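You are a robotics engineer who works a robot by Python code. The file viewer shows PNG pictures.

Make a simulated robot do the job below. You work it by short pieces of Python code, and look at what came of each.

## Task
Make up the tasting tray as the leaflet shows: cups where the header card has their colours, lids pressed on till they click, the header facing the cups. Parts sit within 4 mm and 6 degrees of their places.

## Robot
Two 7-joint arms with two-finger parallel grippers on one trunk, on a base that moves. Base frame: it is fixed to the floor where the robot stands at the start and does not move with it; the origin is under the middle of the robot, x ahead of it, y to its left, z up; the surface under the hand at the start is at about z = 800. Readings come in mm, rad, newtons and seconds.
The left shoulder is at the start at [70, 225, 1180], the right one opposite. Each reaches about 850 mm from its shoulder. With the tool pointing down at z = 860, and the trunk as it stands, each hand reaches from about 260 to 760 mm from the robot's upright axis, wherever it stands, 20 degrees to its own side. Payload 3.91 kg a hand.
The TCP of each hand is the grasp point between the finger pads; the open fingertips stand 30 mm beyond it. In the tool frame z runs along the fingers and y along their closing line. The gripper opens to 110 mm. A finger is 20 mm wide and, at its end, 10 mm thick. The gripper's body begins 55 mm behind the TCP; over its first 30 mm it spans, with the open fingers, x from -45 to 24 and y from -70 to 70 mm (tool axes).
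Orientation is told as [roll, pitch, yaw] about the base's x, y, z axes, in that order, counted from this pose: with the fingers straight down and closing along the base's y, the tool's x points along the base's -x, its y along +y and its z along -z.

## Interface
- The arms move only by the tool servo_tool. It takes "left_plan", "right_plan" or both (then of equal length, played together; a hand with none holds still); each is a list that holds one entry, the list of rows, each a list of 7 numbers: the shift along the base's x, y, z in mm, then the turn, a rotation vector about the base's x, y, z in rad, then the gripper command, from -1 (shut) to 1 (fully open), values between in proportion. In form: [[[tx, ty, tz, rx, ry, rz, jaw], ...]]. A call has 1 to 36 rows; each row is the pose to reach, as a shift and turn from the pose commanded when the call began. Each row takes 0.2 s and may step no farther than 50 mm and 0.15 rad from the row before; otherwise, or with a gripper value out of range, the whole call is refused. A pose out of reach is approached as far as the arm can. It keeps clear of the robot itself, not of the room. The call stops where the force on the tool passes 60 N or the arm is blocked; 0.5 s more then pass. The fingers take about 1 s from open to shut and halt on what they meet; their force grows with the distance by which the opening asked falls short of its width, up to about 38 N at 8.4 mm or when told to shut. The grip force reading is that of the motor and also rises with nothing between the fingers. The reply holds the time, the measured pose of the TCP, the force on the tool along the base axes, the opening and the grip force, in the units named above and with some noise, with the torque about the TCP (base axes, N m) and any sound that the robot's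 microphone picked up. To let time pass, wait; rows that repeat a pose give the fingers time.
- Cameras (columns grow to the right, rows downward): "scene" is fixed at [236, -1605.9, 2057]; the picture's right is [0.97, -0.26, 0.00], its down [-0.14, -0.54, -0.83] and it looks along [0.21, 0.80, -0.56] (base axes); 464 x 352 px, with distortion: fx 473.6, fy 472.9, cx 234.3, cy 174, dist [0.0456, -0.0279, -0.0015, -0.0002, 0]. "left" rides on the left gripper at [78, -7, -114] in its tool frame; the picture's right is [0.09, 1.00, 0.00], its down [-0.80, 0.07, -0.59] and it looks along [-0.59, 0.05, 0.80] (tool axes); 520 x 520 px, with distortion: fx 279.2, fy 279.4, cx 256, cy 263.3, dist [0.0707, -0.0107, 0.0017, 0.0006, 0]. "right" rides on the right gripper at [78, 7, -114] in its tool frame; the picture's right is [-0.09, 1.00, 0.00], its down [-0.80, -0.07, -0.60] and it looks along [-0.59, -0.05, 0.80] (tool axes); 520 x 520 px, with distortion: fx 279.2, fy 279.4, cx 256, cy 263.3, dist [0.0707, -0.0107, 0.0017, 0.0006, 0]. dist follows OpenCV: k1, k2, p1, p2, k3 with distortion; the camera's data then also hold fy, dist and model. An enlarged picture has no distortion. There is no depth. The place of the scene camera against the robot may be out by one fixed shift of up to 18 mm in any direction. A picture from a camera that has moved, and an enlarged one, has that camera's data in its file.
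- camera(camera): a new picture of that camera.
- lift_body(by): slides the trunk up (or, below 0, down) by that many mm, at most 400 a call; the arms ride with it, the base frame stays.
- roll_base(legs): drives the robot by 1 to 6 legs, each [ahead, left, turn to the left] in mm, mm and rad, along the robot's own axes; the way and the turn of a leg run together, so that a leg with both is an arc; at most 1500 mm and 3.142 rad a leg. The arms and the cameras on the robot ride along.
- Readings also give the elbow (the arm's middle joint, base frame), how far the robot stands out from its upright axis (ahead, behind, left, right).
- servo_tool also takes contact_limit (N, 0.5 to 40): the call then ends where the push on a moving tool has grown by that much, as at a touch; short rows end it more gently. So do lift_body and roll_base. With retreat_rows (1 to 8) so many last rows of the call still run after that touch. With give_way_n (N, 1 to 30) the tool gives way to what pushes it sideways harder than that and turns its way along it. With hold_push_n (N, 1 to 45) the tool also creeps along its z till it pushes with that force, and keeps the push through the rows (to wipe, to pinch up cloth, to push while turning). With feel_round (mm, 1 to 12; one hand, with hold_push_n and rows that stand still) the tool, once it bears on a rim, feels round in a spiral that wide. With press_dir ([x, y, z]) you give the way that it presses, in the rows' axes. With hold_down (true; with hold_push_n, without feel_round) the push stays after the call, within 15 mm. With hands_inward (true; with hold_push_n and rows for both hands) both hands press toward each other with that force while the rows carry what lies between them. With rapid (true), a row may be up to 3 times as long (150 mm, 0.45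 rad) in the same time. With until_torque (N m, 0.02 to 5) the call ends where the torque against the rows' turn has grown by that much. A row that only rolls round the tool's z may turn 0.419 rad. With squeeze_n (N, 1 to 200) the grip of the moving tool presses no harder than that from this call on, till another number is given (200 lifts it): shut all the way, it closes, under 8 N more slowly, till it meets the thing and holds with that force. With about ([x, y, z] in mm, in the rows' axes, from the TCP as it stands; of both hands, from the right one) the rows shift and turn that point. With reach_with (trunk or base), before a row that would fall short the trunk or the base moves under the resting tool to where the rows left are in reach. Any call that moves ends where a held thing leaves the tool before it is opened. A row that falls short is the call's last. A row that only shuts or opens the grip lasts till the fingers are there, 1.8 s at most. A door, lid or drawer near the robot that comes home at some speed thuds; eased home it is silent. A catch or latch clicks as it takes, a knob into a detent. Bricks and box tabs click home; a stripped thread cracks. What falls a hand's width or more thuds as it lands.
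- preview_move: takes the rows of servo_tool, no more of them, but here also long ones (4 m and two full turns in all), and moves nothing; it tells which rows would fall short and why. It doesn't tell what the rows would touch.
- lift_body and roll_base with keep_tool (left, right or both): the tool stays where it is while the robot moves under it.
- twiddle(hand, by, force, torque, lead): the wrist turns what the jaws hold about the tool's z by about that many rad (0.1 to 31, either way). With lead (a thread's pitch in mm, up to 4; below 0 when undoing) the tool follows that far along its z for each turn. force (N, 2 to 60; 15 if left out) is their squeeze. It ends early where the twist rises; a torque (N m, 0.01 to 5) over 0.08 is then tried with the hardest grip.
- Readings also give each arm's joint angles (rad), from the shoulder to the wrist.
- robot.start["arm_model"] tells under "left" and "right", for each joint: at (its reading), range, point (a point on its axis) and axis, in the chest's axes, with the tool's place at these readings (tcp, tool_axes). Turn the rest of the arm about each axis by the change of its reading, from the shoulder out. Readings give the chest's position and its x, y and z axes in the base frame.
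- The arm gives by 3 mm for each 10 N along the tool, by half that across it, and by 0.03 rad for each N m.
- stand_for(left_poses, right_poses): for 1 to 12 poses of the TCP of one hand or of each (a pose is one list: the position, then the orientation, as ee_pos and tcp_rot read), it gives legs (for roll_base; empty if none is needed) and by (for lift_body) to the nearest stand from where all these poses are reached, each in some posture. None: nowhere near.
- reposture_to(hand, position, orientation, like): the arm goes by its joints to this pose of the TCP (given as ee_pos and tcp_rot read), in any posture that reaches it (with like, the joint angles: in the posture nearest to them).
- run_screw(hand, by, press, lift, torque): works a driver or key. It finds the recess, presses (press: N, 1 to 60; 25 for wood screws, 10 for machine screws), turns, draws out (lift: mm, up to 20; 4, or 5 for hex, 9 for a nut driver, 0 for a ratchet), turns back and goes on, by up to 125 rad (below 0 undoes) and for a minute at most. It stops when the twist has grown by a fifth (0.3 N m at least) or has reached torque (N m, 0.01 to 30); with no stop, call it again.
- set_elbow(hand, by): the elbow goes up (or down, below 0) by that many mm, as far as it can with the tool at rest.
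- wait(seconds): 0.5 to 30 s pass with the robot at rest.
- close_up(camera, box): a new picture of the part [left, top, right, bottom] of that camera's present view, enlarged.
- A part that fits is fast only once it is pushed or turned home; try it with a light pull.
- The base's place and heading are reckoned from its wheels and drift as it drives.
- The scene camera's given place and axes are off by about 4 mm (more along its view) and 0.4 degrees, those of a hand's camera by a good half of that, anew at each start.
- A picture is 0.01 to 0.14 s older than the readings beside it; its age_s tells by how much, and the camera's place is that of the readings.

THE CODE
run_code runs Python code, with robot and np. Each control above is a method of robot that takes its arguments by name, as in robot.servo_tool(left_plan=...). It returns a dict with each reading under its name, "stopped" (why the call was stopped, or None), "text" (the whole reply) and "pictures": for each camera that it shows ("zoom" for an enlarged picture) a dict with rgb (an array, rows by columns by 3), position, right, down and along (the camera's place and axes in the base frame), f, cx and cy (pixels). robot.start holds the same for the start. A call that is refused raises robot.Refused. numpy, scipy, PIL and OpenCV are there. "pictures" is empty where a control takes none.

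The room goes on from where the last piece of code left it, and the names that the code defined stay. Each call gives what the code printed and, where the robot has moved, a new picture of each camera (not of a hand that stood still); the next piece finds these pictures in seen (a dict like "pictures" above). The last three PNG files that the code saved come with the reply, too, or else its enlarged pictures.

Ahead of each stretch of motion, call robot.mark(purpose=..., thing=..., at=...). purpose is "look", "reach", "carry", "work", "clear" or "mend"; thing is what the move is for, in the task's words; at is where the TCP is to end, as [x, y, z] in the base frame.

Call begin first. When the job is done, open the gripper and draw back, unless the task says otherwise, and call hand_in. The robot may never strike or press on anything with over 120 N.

Request:
begin()

```text
The code runs in /workdir/runs/start0.
time: 0.0
left_ee_pos: [484.8, 78.6, 1107.3]
left_tcp_rot: [0.003, 0.001, 0.001]
left_force: [-0.2, 0.0, 0.1]
left_moment: [0.01, 0.01, -0.02]
left_finger_gap: 109.9
left_grip_force: 0.1
left_joint angles: [2.307, 0.33, -1.957, 1.581, -1.461, 0.684, 2.723]
left_elbow: [289.8, 306.2, 1372.3]
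right_ee_pos: [428.9, -278.5, 1146.3]
right_tcp_rot: [0.0, 0.003, -0.001]
right_force: [-1.0, -0.2, 1.1]
right_moment: [0.01, 0.02, -0.03]
right_finger_gap: 110.0
right_grip_force: 0.0
right_joint angles: [-0.213, 2.532, 0.494, 1.906, -1.26, 0.897, 2.417]
right_elbow: [142.4, -389.3, 1421.0]
trunk travel left (down, up): [-675.0, 265.0]
robot x, y, heading: [-1.1, -1.0, -0.001]
stands out: [536.0, 265.0, 377.0, 469.0]
chest position: [5.3, -0.1, 1179.4]
chest axes: [[1.0, 0.0, -0.0038], [0.0, 1.0, 0.0008], [0.0038, -0.0008, 1.0]]
at 0 s; pictures: scene, right, left
```

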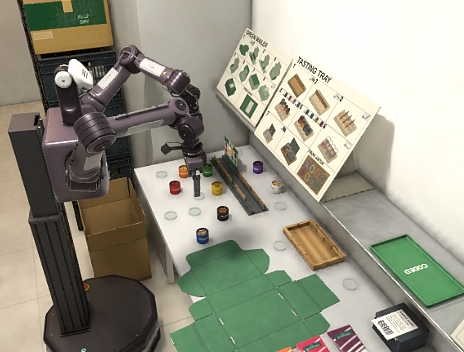

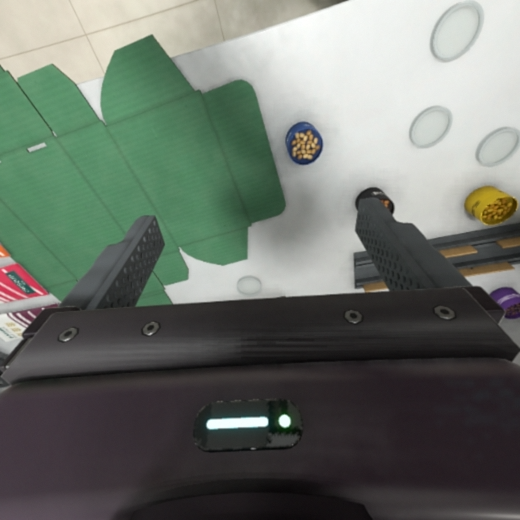

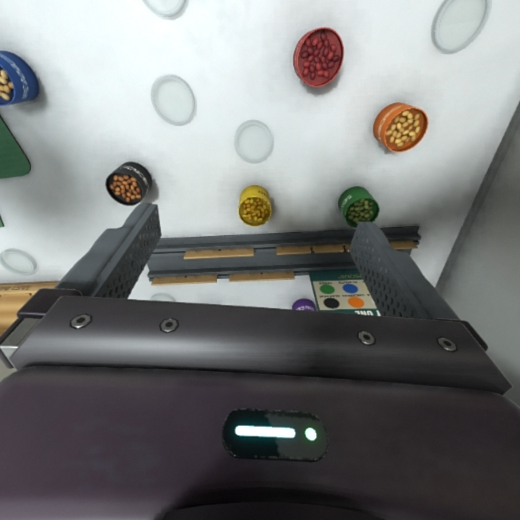

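```python
from PIL import Image
import cv2
def save(p,name,scale=1):
    im=Image.fromarray(p['rgb'] if isinstance(p,dict) else p)
    if scale!=1: im=im.resize((int(im.width*scale),int(im.height*scale)),Image.LANCZOS)
    im.save(name)
r=robot.close_up(camera='scene',box=[250,50,385,205]); z=r['pictures']['zoom']; print(z['rgb'].shape, {k:v for k,v in z.items() if k!='rgb'}); save(z,'a.png')
r=robot.close_up(camera='scene',box=[150,130,300,260]); z=r['pictures']['zoom']; save(z,'b.png')
r=robot.close_up(camera='scene',box=[260,200,380,300]); z=r['pictures']['zoom']; save(z,'c.png')
print(r['text'])
print(robot.start.keys())
```

```text
(354, 464, 3) {'position': array([  236. , -1605.9,  2057. ]), 'right': array([ 0.9664, -0.2572,  0.    ]), 'down': array([-0.1436, -0.5393, -0.8298]), 'along': array([ 0.2134,  0.8019, -0.5581]), 'f': 1084.8, 'cx': 42.1, 'cy': 283.2, 'age_s': 0.044}
3.54 times; it has an f, cx and cy of its own
dict_keys(['stopped', 'text', 'time', 'left_ee_pos', 'left_tcp_rot', 'left_force', 'left_moment', 'left_finger_gap', 'left_grip_force', 'left_joint angles', 'left_elbow', 'right_ee_pos', 'right_tcp_rot', 'right_force', 'right_moment', 'right_finger_gap', 'right_grip_force', 'right_joint angles', 'right_elbow', 'trunk travel left (down, up)', 'robot x, y, heading', 'stands out', 'chest position', 'chest axes', 'pictures', 'arm_model'])
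at 0 s; pictures: a.png, b.png, c.png
```

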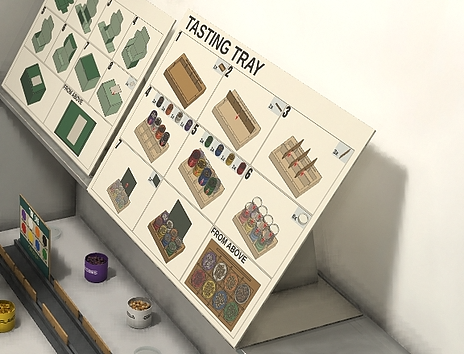

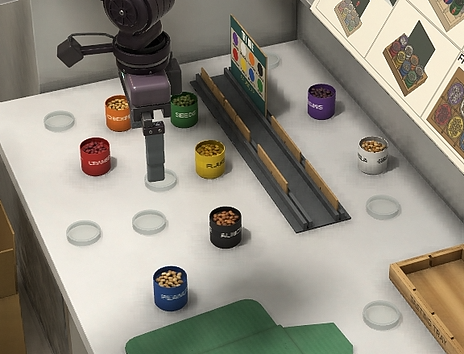

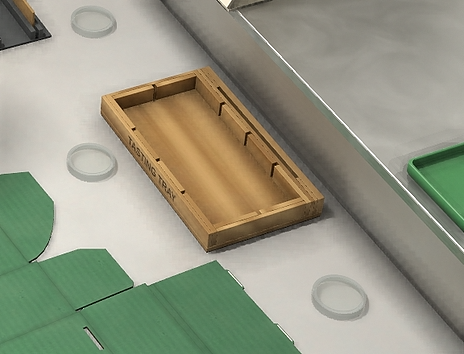

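```python
def zoom(cam,box,name=None,scale=2):
    r=robot.close_up(camera=cam,box=box); z=r['pictures']['zoom']
    if name: save(z,name,scale)
    return z
z1=zoom('scene',[280,62,358,121],'a.png',2.5)
z2=zoom('scene',[250,90,328,149],'b.png',2.5)
z3=zoom('scene',[265,130,350,200],'c.png',2.5)
```

```text
at 0 s; pictures: a.png, b.png, c.png
```

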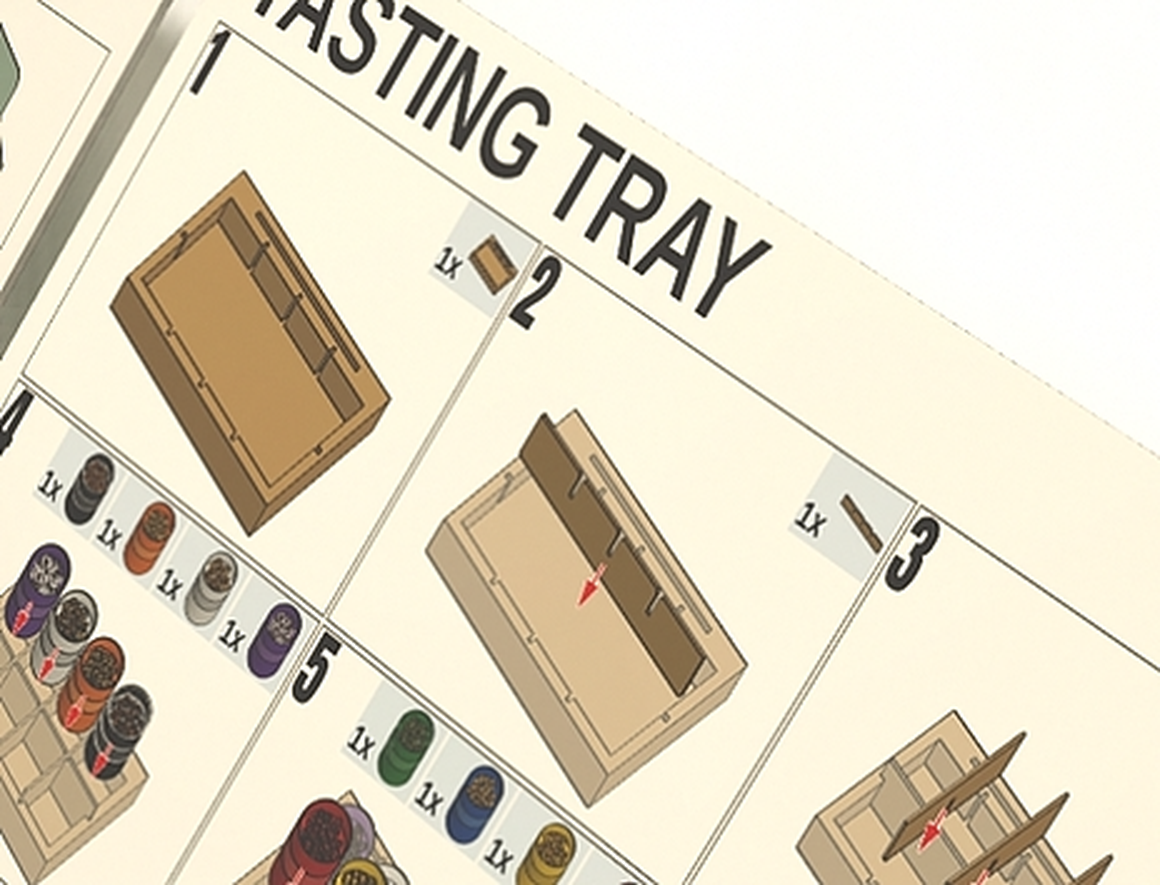

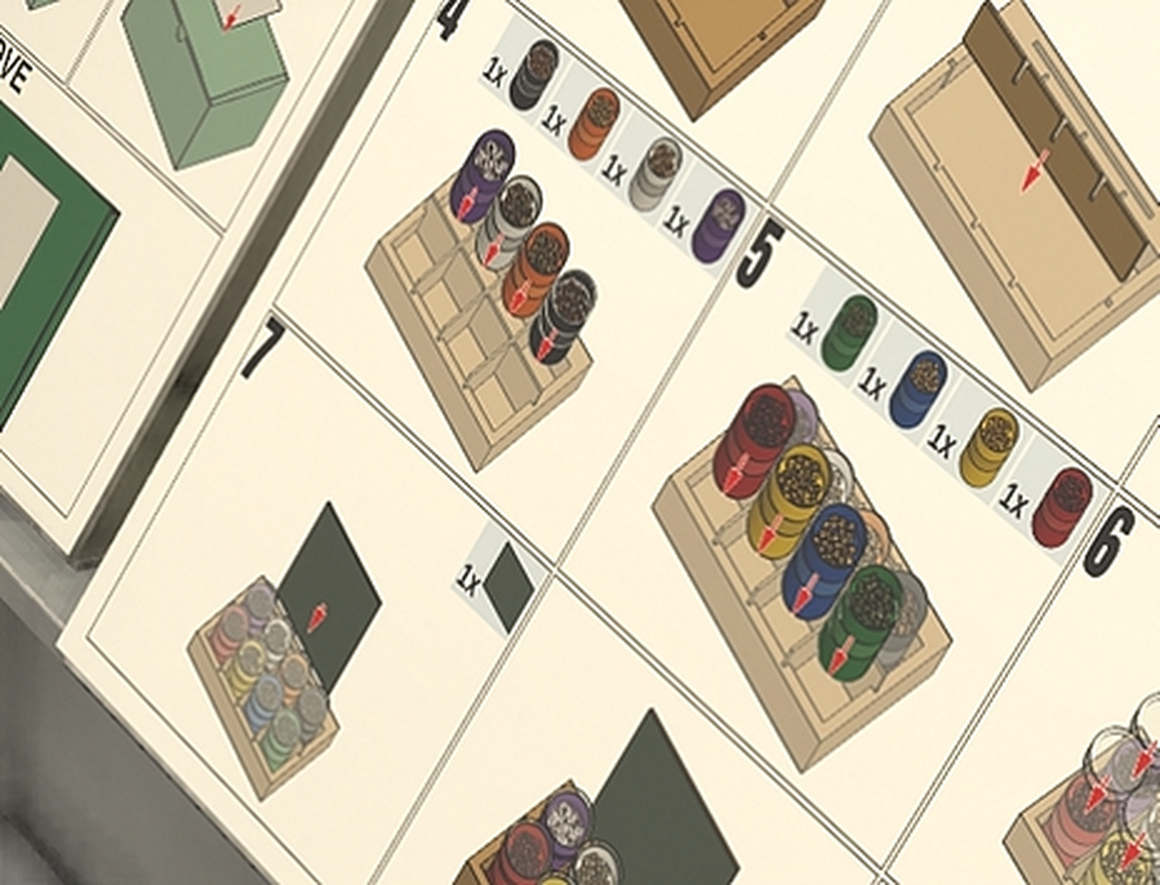

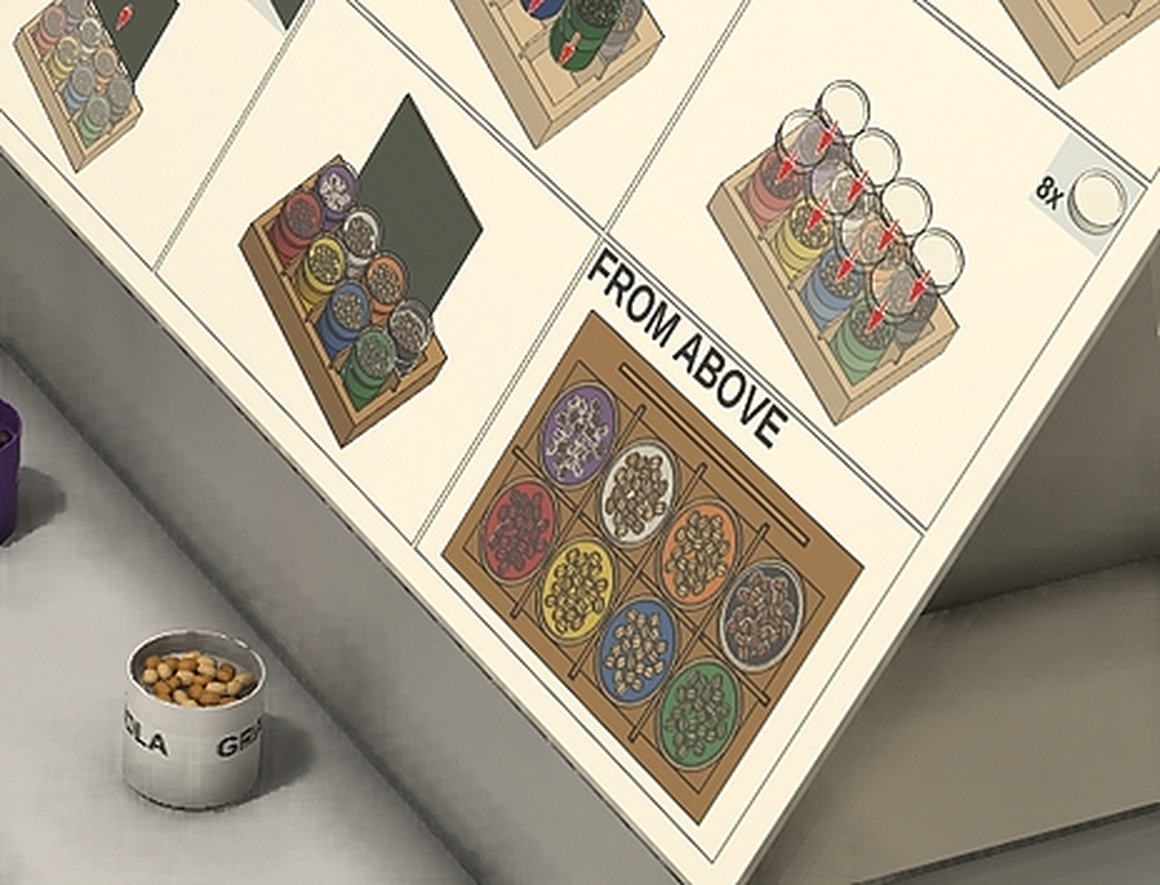

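```python
z1=zoom('scene',[315,85,385,145],'a.png',2.5)
z2=zoom('scene',[200,130,280,215],'b.png',2.5)
z3=zoom('left',[280,215,430,325],'c.png',2)
```

```text
at 0 s; pictures: a.png, b.png, c.png
```

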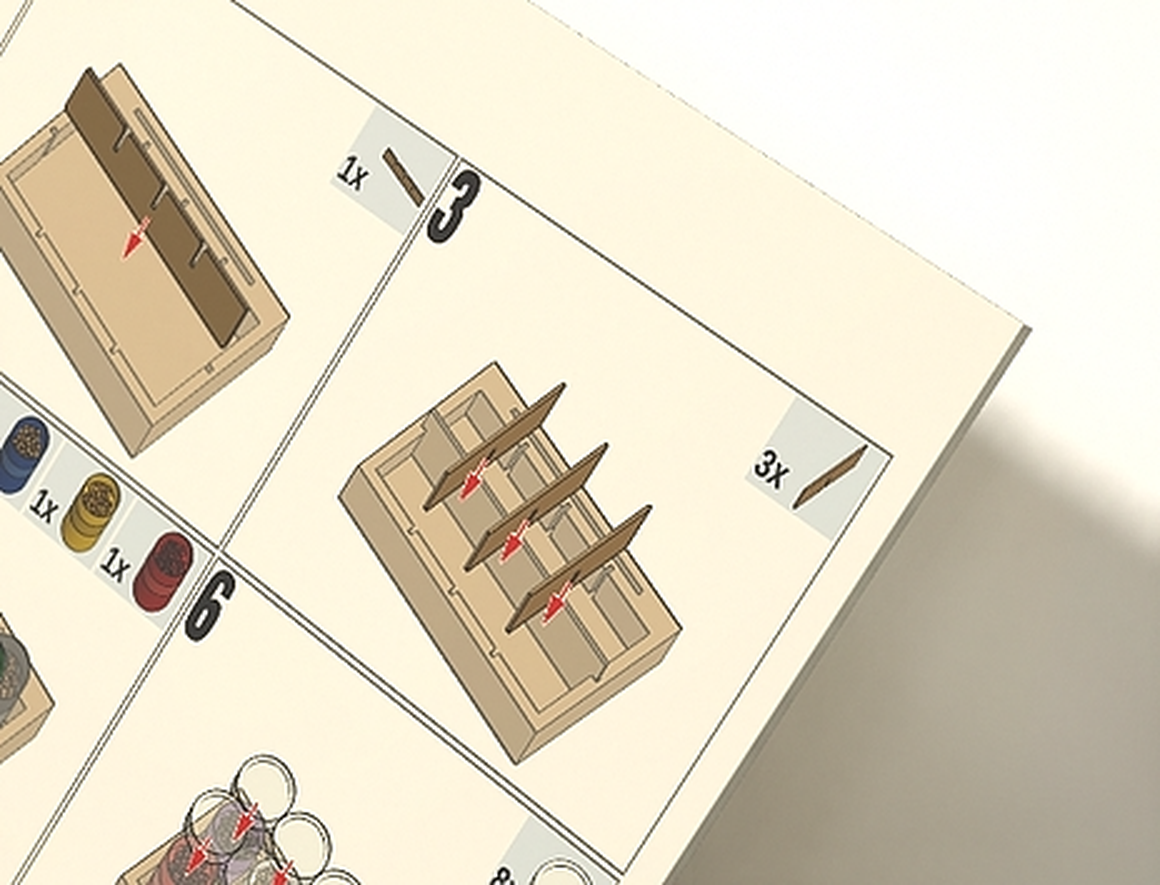

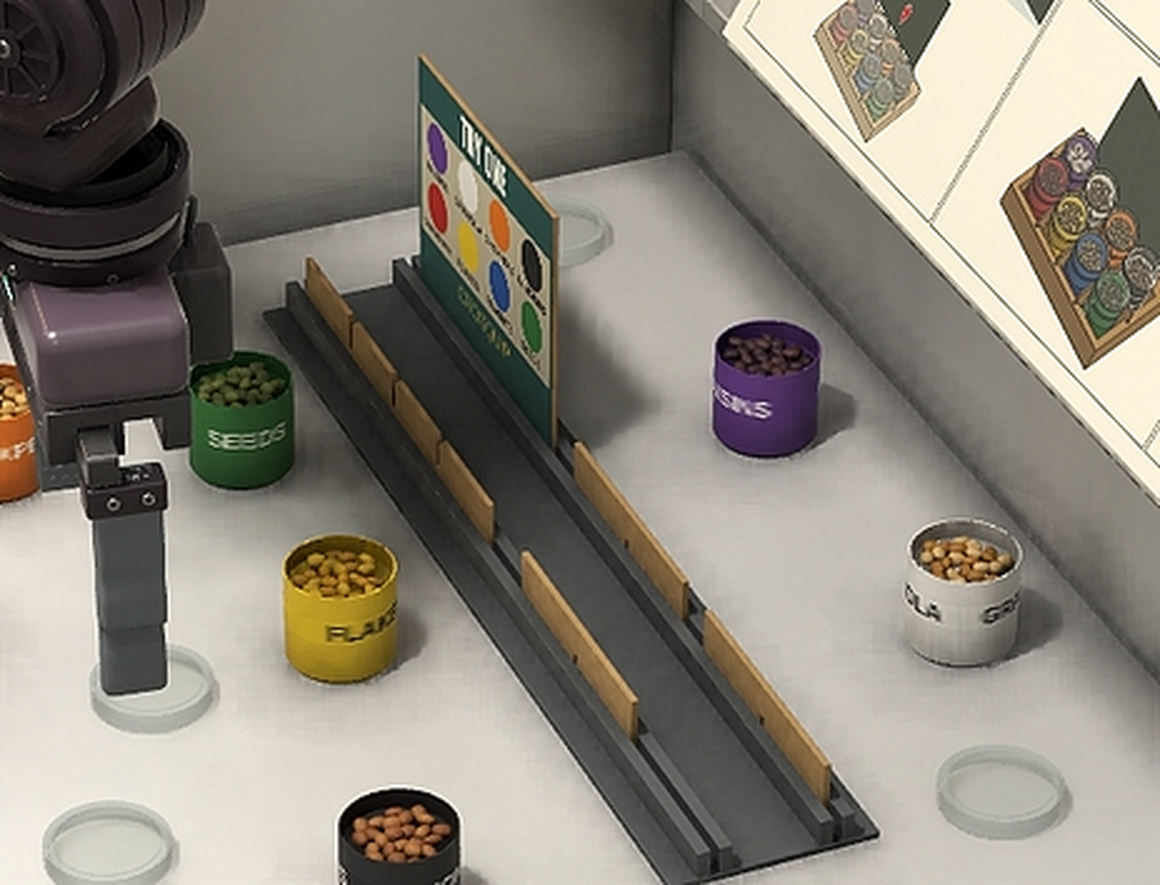

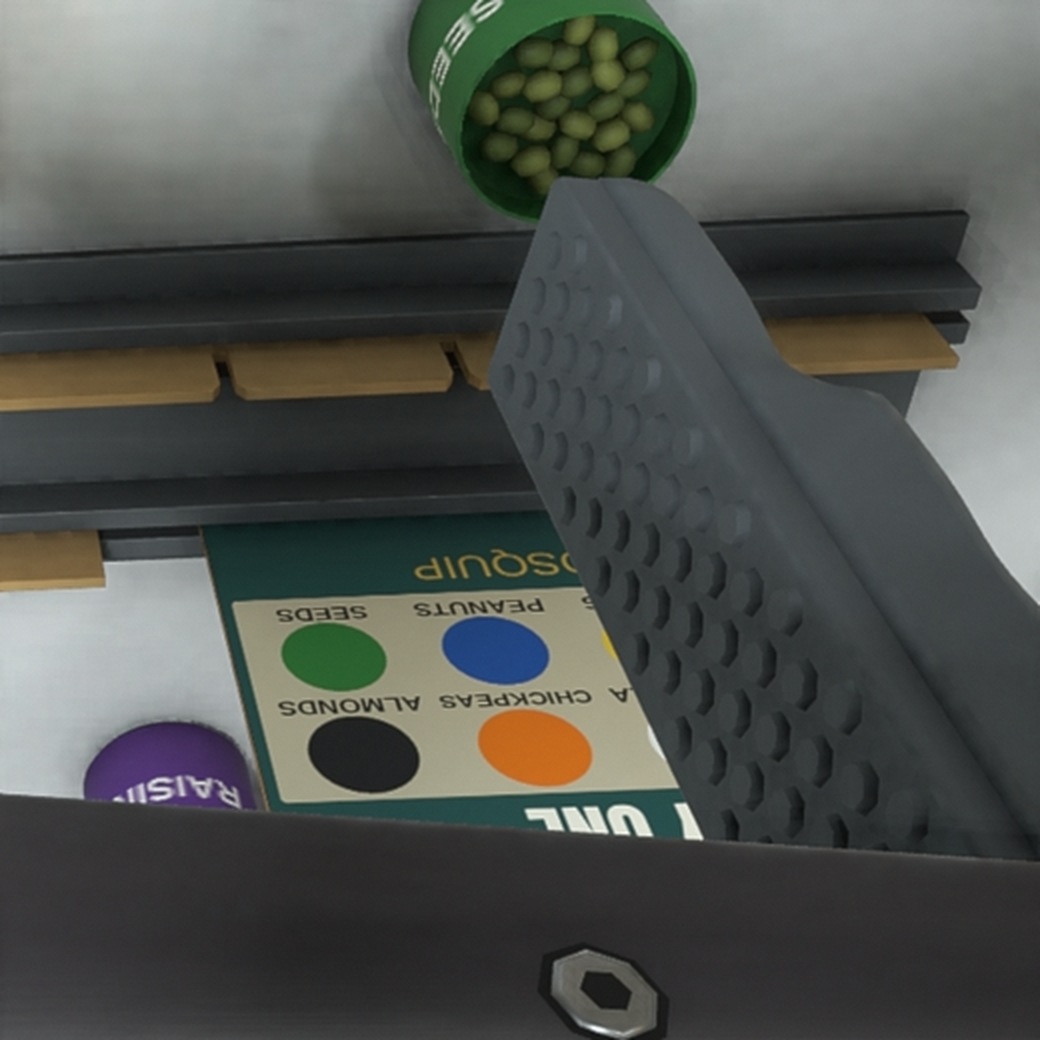

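```python
for k,p in robot.start['pictures'].items():
    print(k,{kk:v for kk,v in p.items() if kk!='rgb'})
def ray(p,u,v):
    f=p['f']; fy=p.get('fy',f)
    if 'dist' in p and p['dist'] is not None:
        K=np.array([[f,0,p['cx']],[0,fy,p['cy']],[0,0,1.]])
        q=cv2.undistortPoints(np.array([[[u,v]]],float),K,np.array(p['dist'],float))[0,0]
    else: q=np.array([(u-p['cx'])/f,(v-p['cy'])/fy])
    d=np.array(p['along'])+q[0]*np.array(p['right'])+q[1]*np.array(p['down'])
    return np.array(p['position'],float),d/np.linalg.norm(d)
def onz(p,u,v,z):
    o,d=ray(p,u,v); return o+d*(z-o[2])/d[2]
def proj(p,X):
    X=np.atleast_2d(np.array(X,float))-np.array(p['position'])
    c=np.stack([X@np.array(p['right']),X@np.array(p['down']),X@np.array(p['along'])],1)
    f=p['f']; fy=p.get('fy',f)
    if 'dist' in p and p['dist'] is not None:
        K=np.array([[f,0,p['cx']],[0,fy,p['cy']],[0,0,1.]])
        return cv2.projectPoints(c,np.zeros(3),np.zeros(3),K,np.array(p['dist'],float))[0][:,0]
    return np.stack([p['cx']+f*c[:,0]/c[:,2],p['cy']+fy*c[:,1]/c[:,2]],1)
def tri(*obs):
    A=np.zeros((3,3));b=np.zeros(3);rs=[]
    for p,u,v in obs:
        o,d=ray(p,u,v); M=np.eye(3)-np.outer(d,d);A+=M;b+=M@o;rs.append((o,M))
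    X=np.linalg.solve(A,b); return X,[float(np.linalg.norm(M@(X-o))) for o,M in rs]
S0=robot.start['pictures']['scene'];L0=robot.start['pictures']['left'];R0=robot.start['pictures']['right']
np.set_printoptions(precision=2,suppress=True,linewidth=160)
save(L0,'a.png',2);save(R0,'b.png',2);save(S0,'c.png',3)
print(robot.start['arm_model'])
```

```text
scene {'position': array([  236. , -1605.9,  2057. ]), 'right': array([ 0.9664, -0.2572,  0.    ]), 'down': array([-0.1436, -0.5393, -0.8298]), 'along': array([ 0.2134,  0.8019, -0.5581]), 'f': 473.6, 'cx': 234.3, 'cy': 174.0, 'fy': 472.9, 'dist': array([ 0.0456, -0.0279, -0.0015, -0.0002,  0.    ]), 'model': 'radial', 'age_s': 0.044}
right {'position': array([ 351.7, -273.7, 1260.2]), 'right': array([ 8.810e-02,  9.961e-01, -3.000e-04]), 'down': array([ 0.8019, -0.0708,  0.5933]), 'along': array([ 0.591 , -0.0525, -0.805 ]), 'f': 279.2, 'cx': 256.0, 'cy': 263.3, 'fy': 279.4, 'dist': array([ 0.0707, -0.0107,  0.0017,  0.0006,  0.    ]), 'model': 'radial', 'age_s': 0.035}
left {'position': array([ 408.3,   73. , 1221.4]), 'right': array([-0.0873,  0.9962,  0.0029]), 'down': array([0.8019, 0.0686, 0.5935]), 'along': array([ 0.5911,  0.0541, -0.8048]), 'f': 279.2, 'cx': 256.0, 'cy': 263.3, 'fy': 279.4, 'dist': array([ 0.0707, -0.0107,  0.0017,  0.0006,  0.    ]), 'model': 'radial', 'age_s': 0.03}
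{'left': {'at': [2.3068, 0.33039, -1.95669, 1.58127, -1.46119, 0.68452, 2.72254], 'range': [[-1.15192, 2.96706], [-0.40143, 2.56563], [-2.56563, 2.56563], [0.03491, 2.51327], [-1.46608, 1.46608], [-2.00713, 2.00713], [-3.00197, 3.00197]], 'point': [[65.5, 155.9, 0.3], [65.5, 225.9, 0.3], [128.4, 255.2, 57.6], [284.7, 305.9, 190.0], [432.2, 61.5, 179.5], [475.9, 80.8, 121.7], [476.2, 80.7, 66.7]], 'axis': [[0.0, -1.0, 0.0008], [-0.6742, 0.0006, 0.7386], [-0.6986, -0.3249, -0.6374], [0.5344, 0.3555, -0.7669], [-0.7036, -0.3157, -0.6366], [-0.4071, 0.9134, -0.003], [-0.0063, 0.0005, 1.0]], 'slides': [False, False, False, False, False, False, False], 'tcp': [477.1, 80.7, -68.3], 'tool_axes': [[-1.0, -0.0002, -0.0063], [-0.0002, 1.0, -0.0005], [0.0063, -0.0005, -1.0]]}, 'right': {'at': [-0.21328, 2.53177, 0.49358, 1.90503, -1.2603, 0.89692, 2.41693], 'range': [[-1.15192, 2.96706], [-0.40143, 2.56563], [-2.56563, 2.56563], [0.03491, 2.51327], [-1.46608, 1.46608], [-2.00713, 2.00713], [-3.00197, 3.00197]], 'point': [[65.5, -154.1, 0.6], [65.5, -224.1, 0.6], [80.9, -275.5, 72.8], [135.1, -387.9, 242.9], [375.5, -238.1, 205.7], [419.7, -277.0, 159.2], [420.0, -277.0, 104.2]], 'axis': [[0.0, -1.0, 0.0008], [-0.9781, 0.0002, 0.208], [0.1705, -0.572, 0.8023], [-0.3585, 0.7224, 0.5913], [0.4622, -0.413, 0.7848], [0.6628, 0.7488, 0.0037], [0.0066, -0.0008, -1.0]], 'slides': [False, False, False, False, False, False, False], 'tcp': [420.9, -277.1, -30.8], 'tool_axes': [[-1.0, -0.0001, -0.0066], [-0.0001, 1.0, -0.0008], [0.0066, -0.0008, -1.0]]}}
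at 0 s; pictures: a.png, b.png, c.png
```

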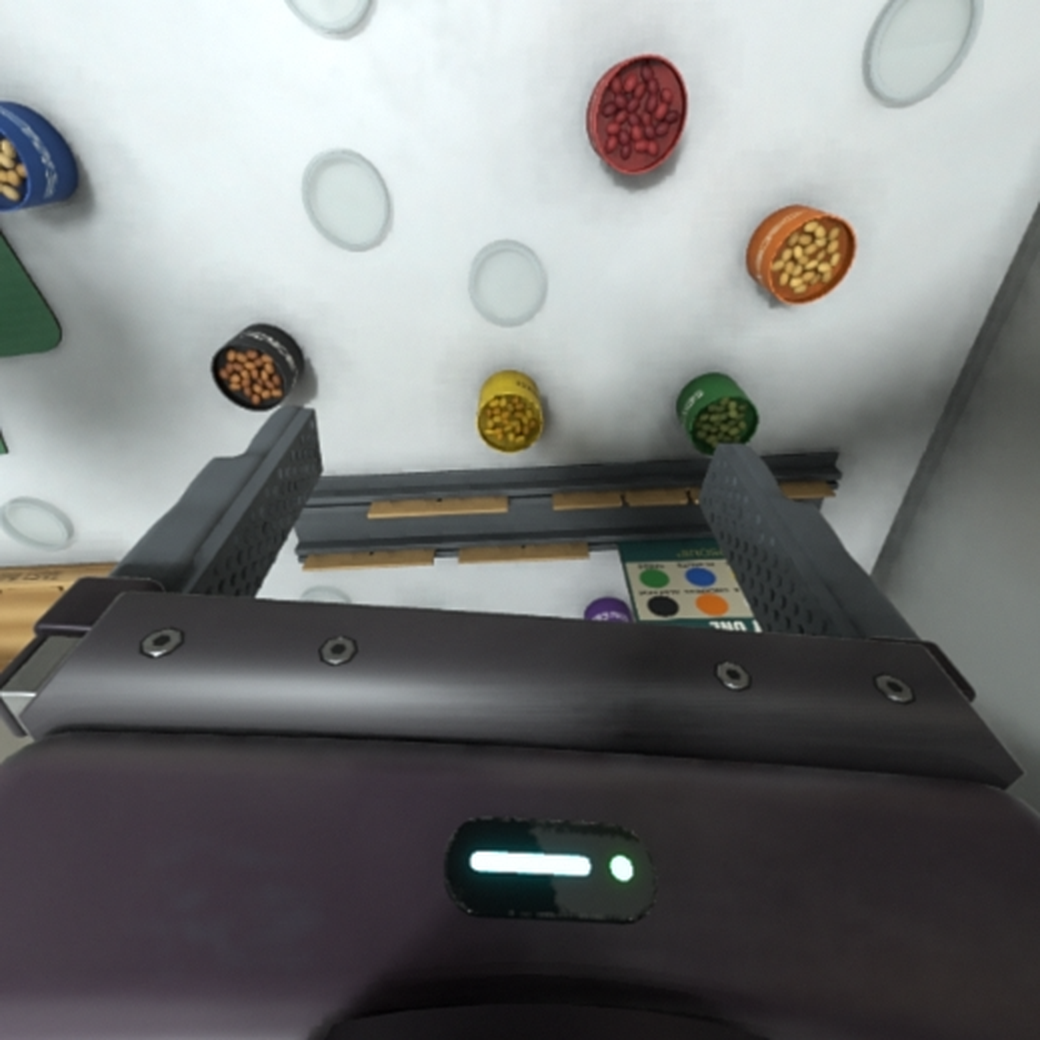

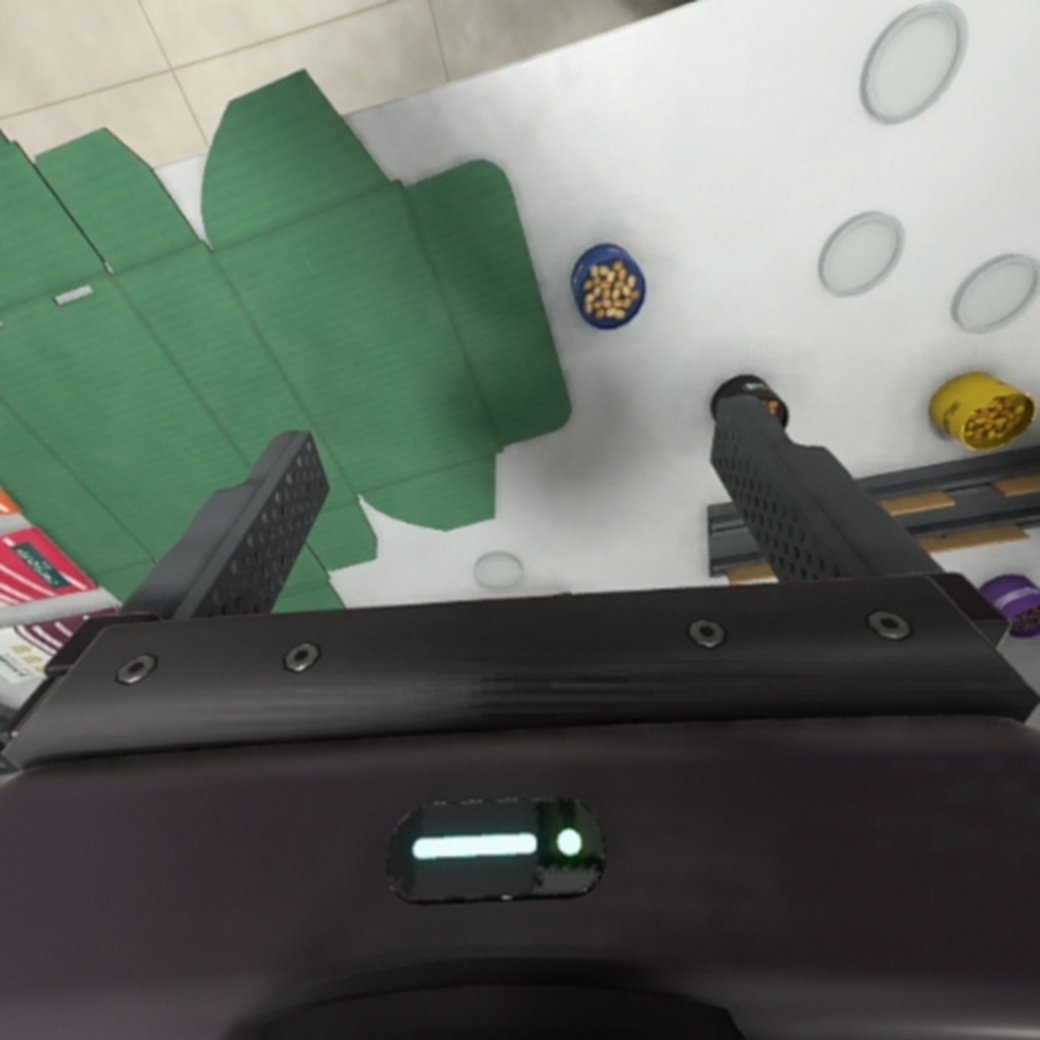

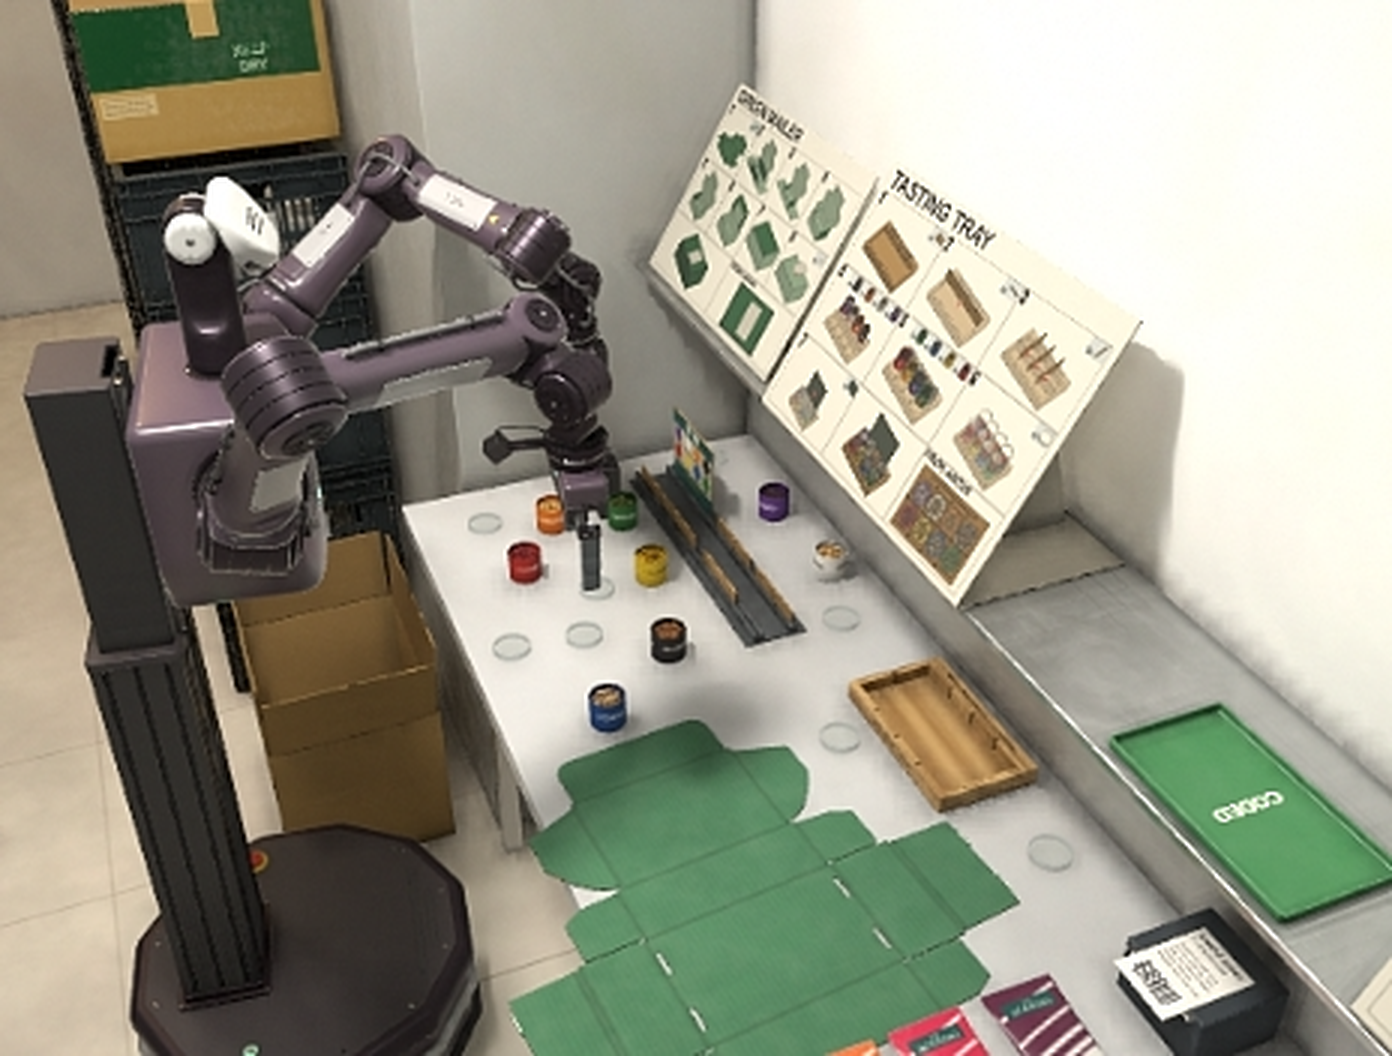

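```python
def s3(u,v): return (S0,(u+.5)/3-.5,(v+.5)/3-.5)
def l2(u,v): return (L0,(u+.5)/2-.5,(v+.5)/2-.5)
def r2(u,v): return (R0,(u+.5)/2-.5,(v+.5)/2-.5)
print('lidA',tri(l2(347,199),r2(861,253)),tri(l2(347,199),s3(584,633)))
print('lidB',tri(l2(508,282),r2(996,292)),tri(l2(508,282),s3(597,587)))
print('lid tray',tri(l2(37,523),r2(499,570)),tri(l2(37,523),s3(839,737)),tri(r2(499,570),s3(839,737)))
print('yellow',tri(l2(510,419),r2(993,421)),tri(l2(510,419),s3(651,553)))
for n,(u,v) in dict(lid1=(485,522),lid2=(511,646),lidA=(584,633),lidB=(597,587),lid5=(841,617),lid6=(839,737),lid7=(1051,852)).items(): print(n,onz(*s3(u,v),805))
for n,(u,v) in dict(red=(524,551),orange=(552,504),green=(622,500),yellow=(651,553),black=(668,628),blue=(607,694),purple=(774,491),white=(830,549)).items(): print(n,onz(*s3(u,v),845))
for n,(u,v) in dict(t1=(849,682),t2=(940,657),t3=(1039,767),t4=(942,796)).items(): print(n,onz(*s3(u,v),830))
for n,(u,v) in dict(e1=(404,508),e2=(752,436),e3=(540,830),r1=(747,644),r2=(806,630)).items(): print(n,onz(*s3(u,v),800))
```

```text
lidA (array([464.81, -27.56, 799.26]), [1.1331565404550583, 1.133156540454895]) (array([472.82, -28.08, 800.01]), [6.917498264370182, 6.917498264370307])
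lidB (array([504.53,  79.65, 796.94]), [1.1566888317745156, 1.156688831774538]) (array([513.1 ,  79.57, 795.88]), [6.970172462013666, 6.970172462013652])
lid tray (array([ 749.4 , -323.79,  797.45]), [1.083811062869405, 1.0838110628695288]) (array([ 754.92, -325.27,  797.82]), [3.5233885429766367, 3.523388542976627]) (array([ 755.92, -323.05,  794.33]), [4.190168603228748, 4.190168603228472])
yellow (array([591.37,  88.23, 836.24]), [0.14964479223944027, 0.14964479223934454]) (array([599.64,  89.21, 833.95]), [6.686511993831443, 6.6865119938313455])
lid1 [381.46 284.5  805.  ]
lid2 [374.87 -35.84 805.  ]
lidA [478.88 -33.36 805.  ]
lidB [518.19  69.47 805.  ]
lid5 [842.74 -91.93 805.  ]
lid6 [ 755.65 -330.13  805.  ]
lid7 [ 929.49 -579.71  805.  ]
red [422.27 132.07 845.  ]
orange [484.3  247.72 845.  ]
green [592.12 230.97 845.  ]
yellow [603.16  78.61 845.  ]
black [ 584.93 -102.47  845.  ]
blue [ 475.84 -216.44  845.  ]
purple [829.9  194.77 845.  ]
white [862.84  20.19 845.  ]
t1 [ 793.74 -257.98  830.  ]
t2 [ 930.53 -240.3   830.  ]
t3 [ 964.7 -469.3  830. ]
t4 [ 830.12 -485.3   830.  ]
e1 [261.98 365.69 800.  ]
e2 [867.69 441.65 800.  ]
e3 [ 357.26 -387.06  800.  ]
r1 [ 696.66 -110.59  800.  ]
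r2 [ 786.85 -101.7   800.  ]
at 0 s; pictures: none, as the robot has not moved
```

```python
z1=zoom('scene',[30,160,250,352],'a.png',2.5)
z2=zoom('scene',[110,160,210,310],'b.png',2.5)
for n,(u,v) in dict(leg=(512,850),box1=(455,833),box2=(290,835)).items(): print(n,onz(*s3(u,v),0))
for n,(u,v) in dict(b1=(476,960),b2=(440,870),b3=(410,840),b4=(340,826),b5=(135,950),b6=(465,900)).items(): print(n,onz(*s3(u,v),200),onz(*s3(u,v),250),onz(*s3(u,v),300))
import inspect
print([m for m in dir(robot) if not m.startswith('_')])
```

```text
leg [373.8  350.89   0.  ]
box1 [272.98 423.94   0.  ]
box2 [-36.9  502.48   0.  ]
b1 [270.24 -58.08 200.  ] [269.32 -99.76 250.  ] [ 268.39 -141.43  300.  ]
b2 [234.77 147.25 200.  ] [234.8  100.05 250.  ] [234.84  52.85 300.  ]
b3 [191.48 230.46 200.  ] [192.68 181.02 250.  ] [193.88 131.58 300.  ]
b4 [ 75.16 296.53 200.  ] [ 79.49 245.31 250.  ] [ 83.82 194.08 300.  ]
b5 [-254.81  105.71  200.  ] [-241.6    59.63  250.  ] [-228.38   13.54  300.  ]
b6 [268.08  70.01 200.  ] [267.22  24.88 250.  ] [266.35 -20.24 300.  ]
['Refused', 'start']
at 0 s; pictures: a.png, b.png
```

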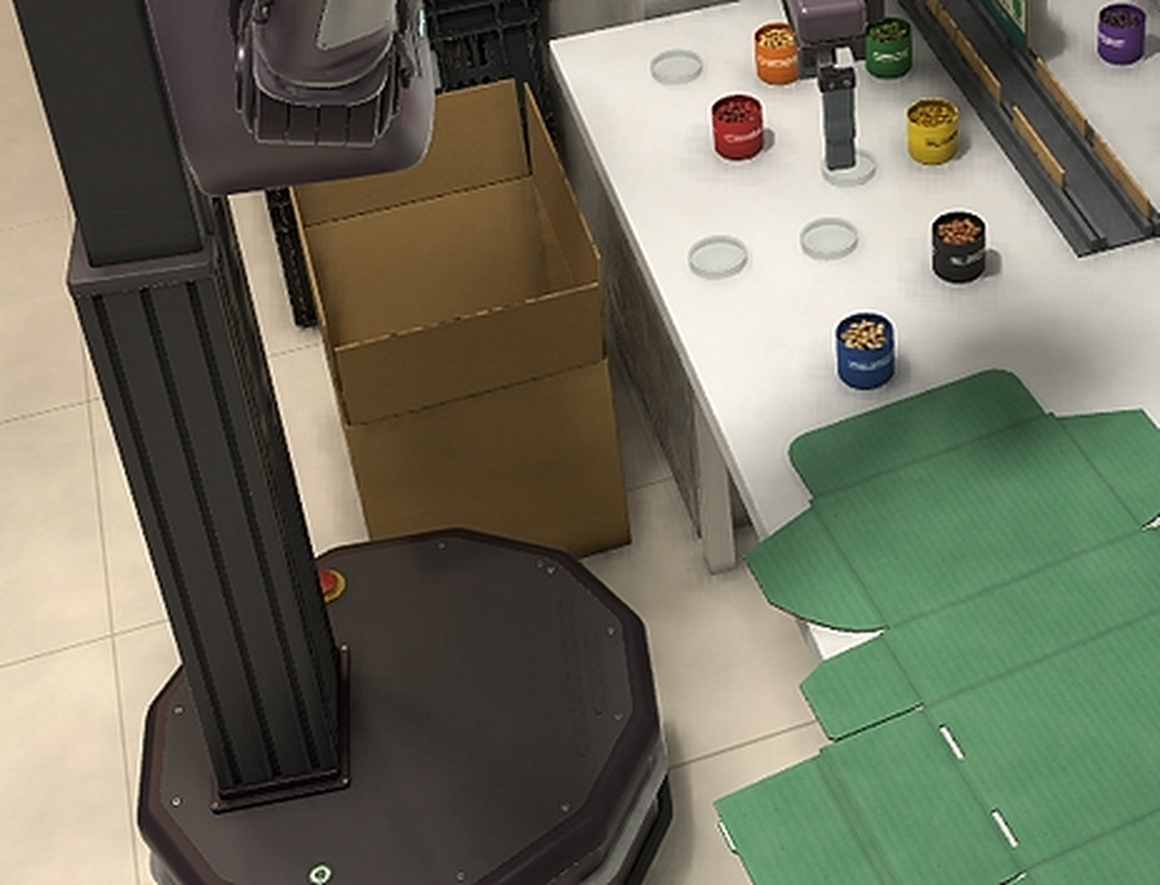

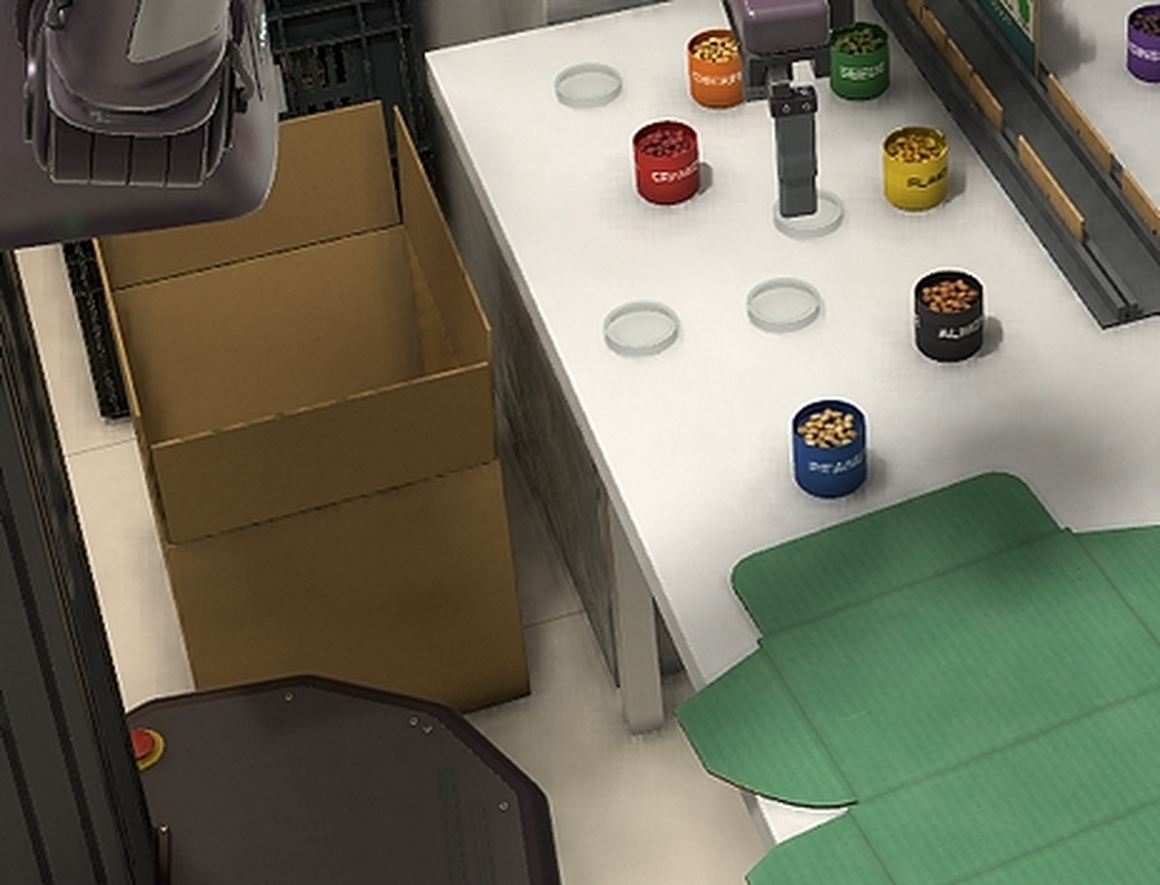

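```python
ZT=zoom('scene',[276,212,354,271],'a.png',3)
ZR=zoom('scene',[205,132,283,220],'b.png',3)
ZL=zoom('left',[130,55,290,175],'c.png',2)
```

```text
at 0 s; pictures: a.png, b.png, c.png
```

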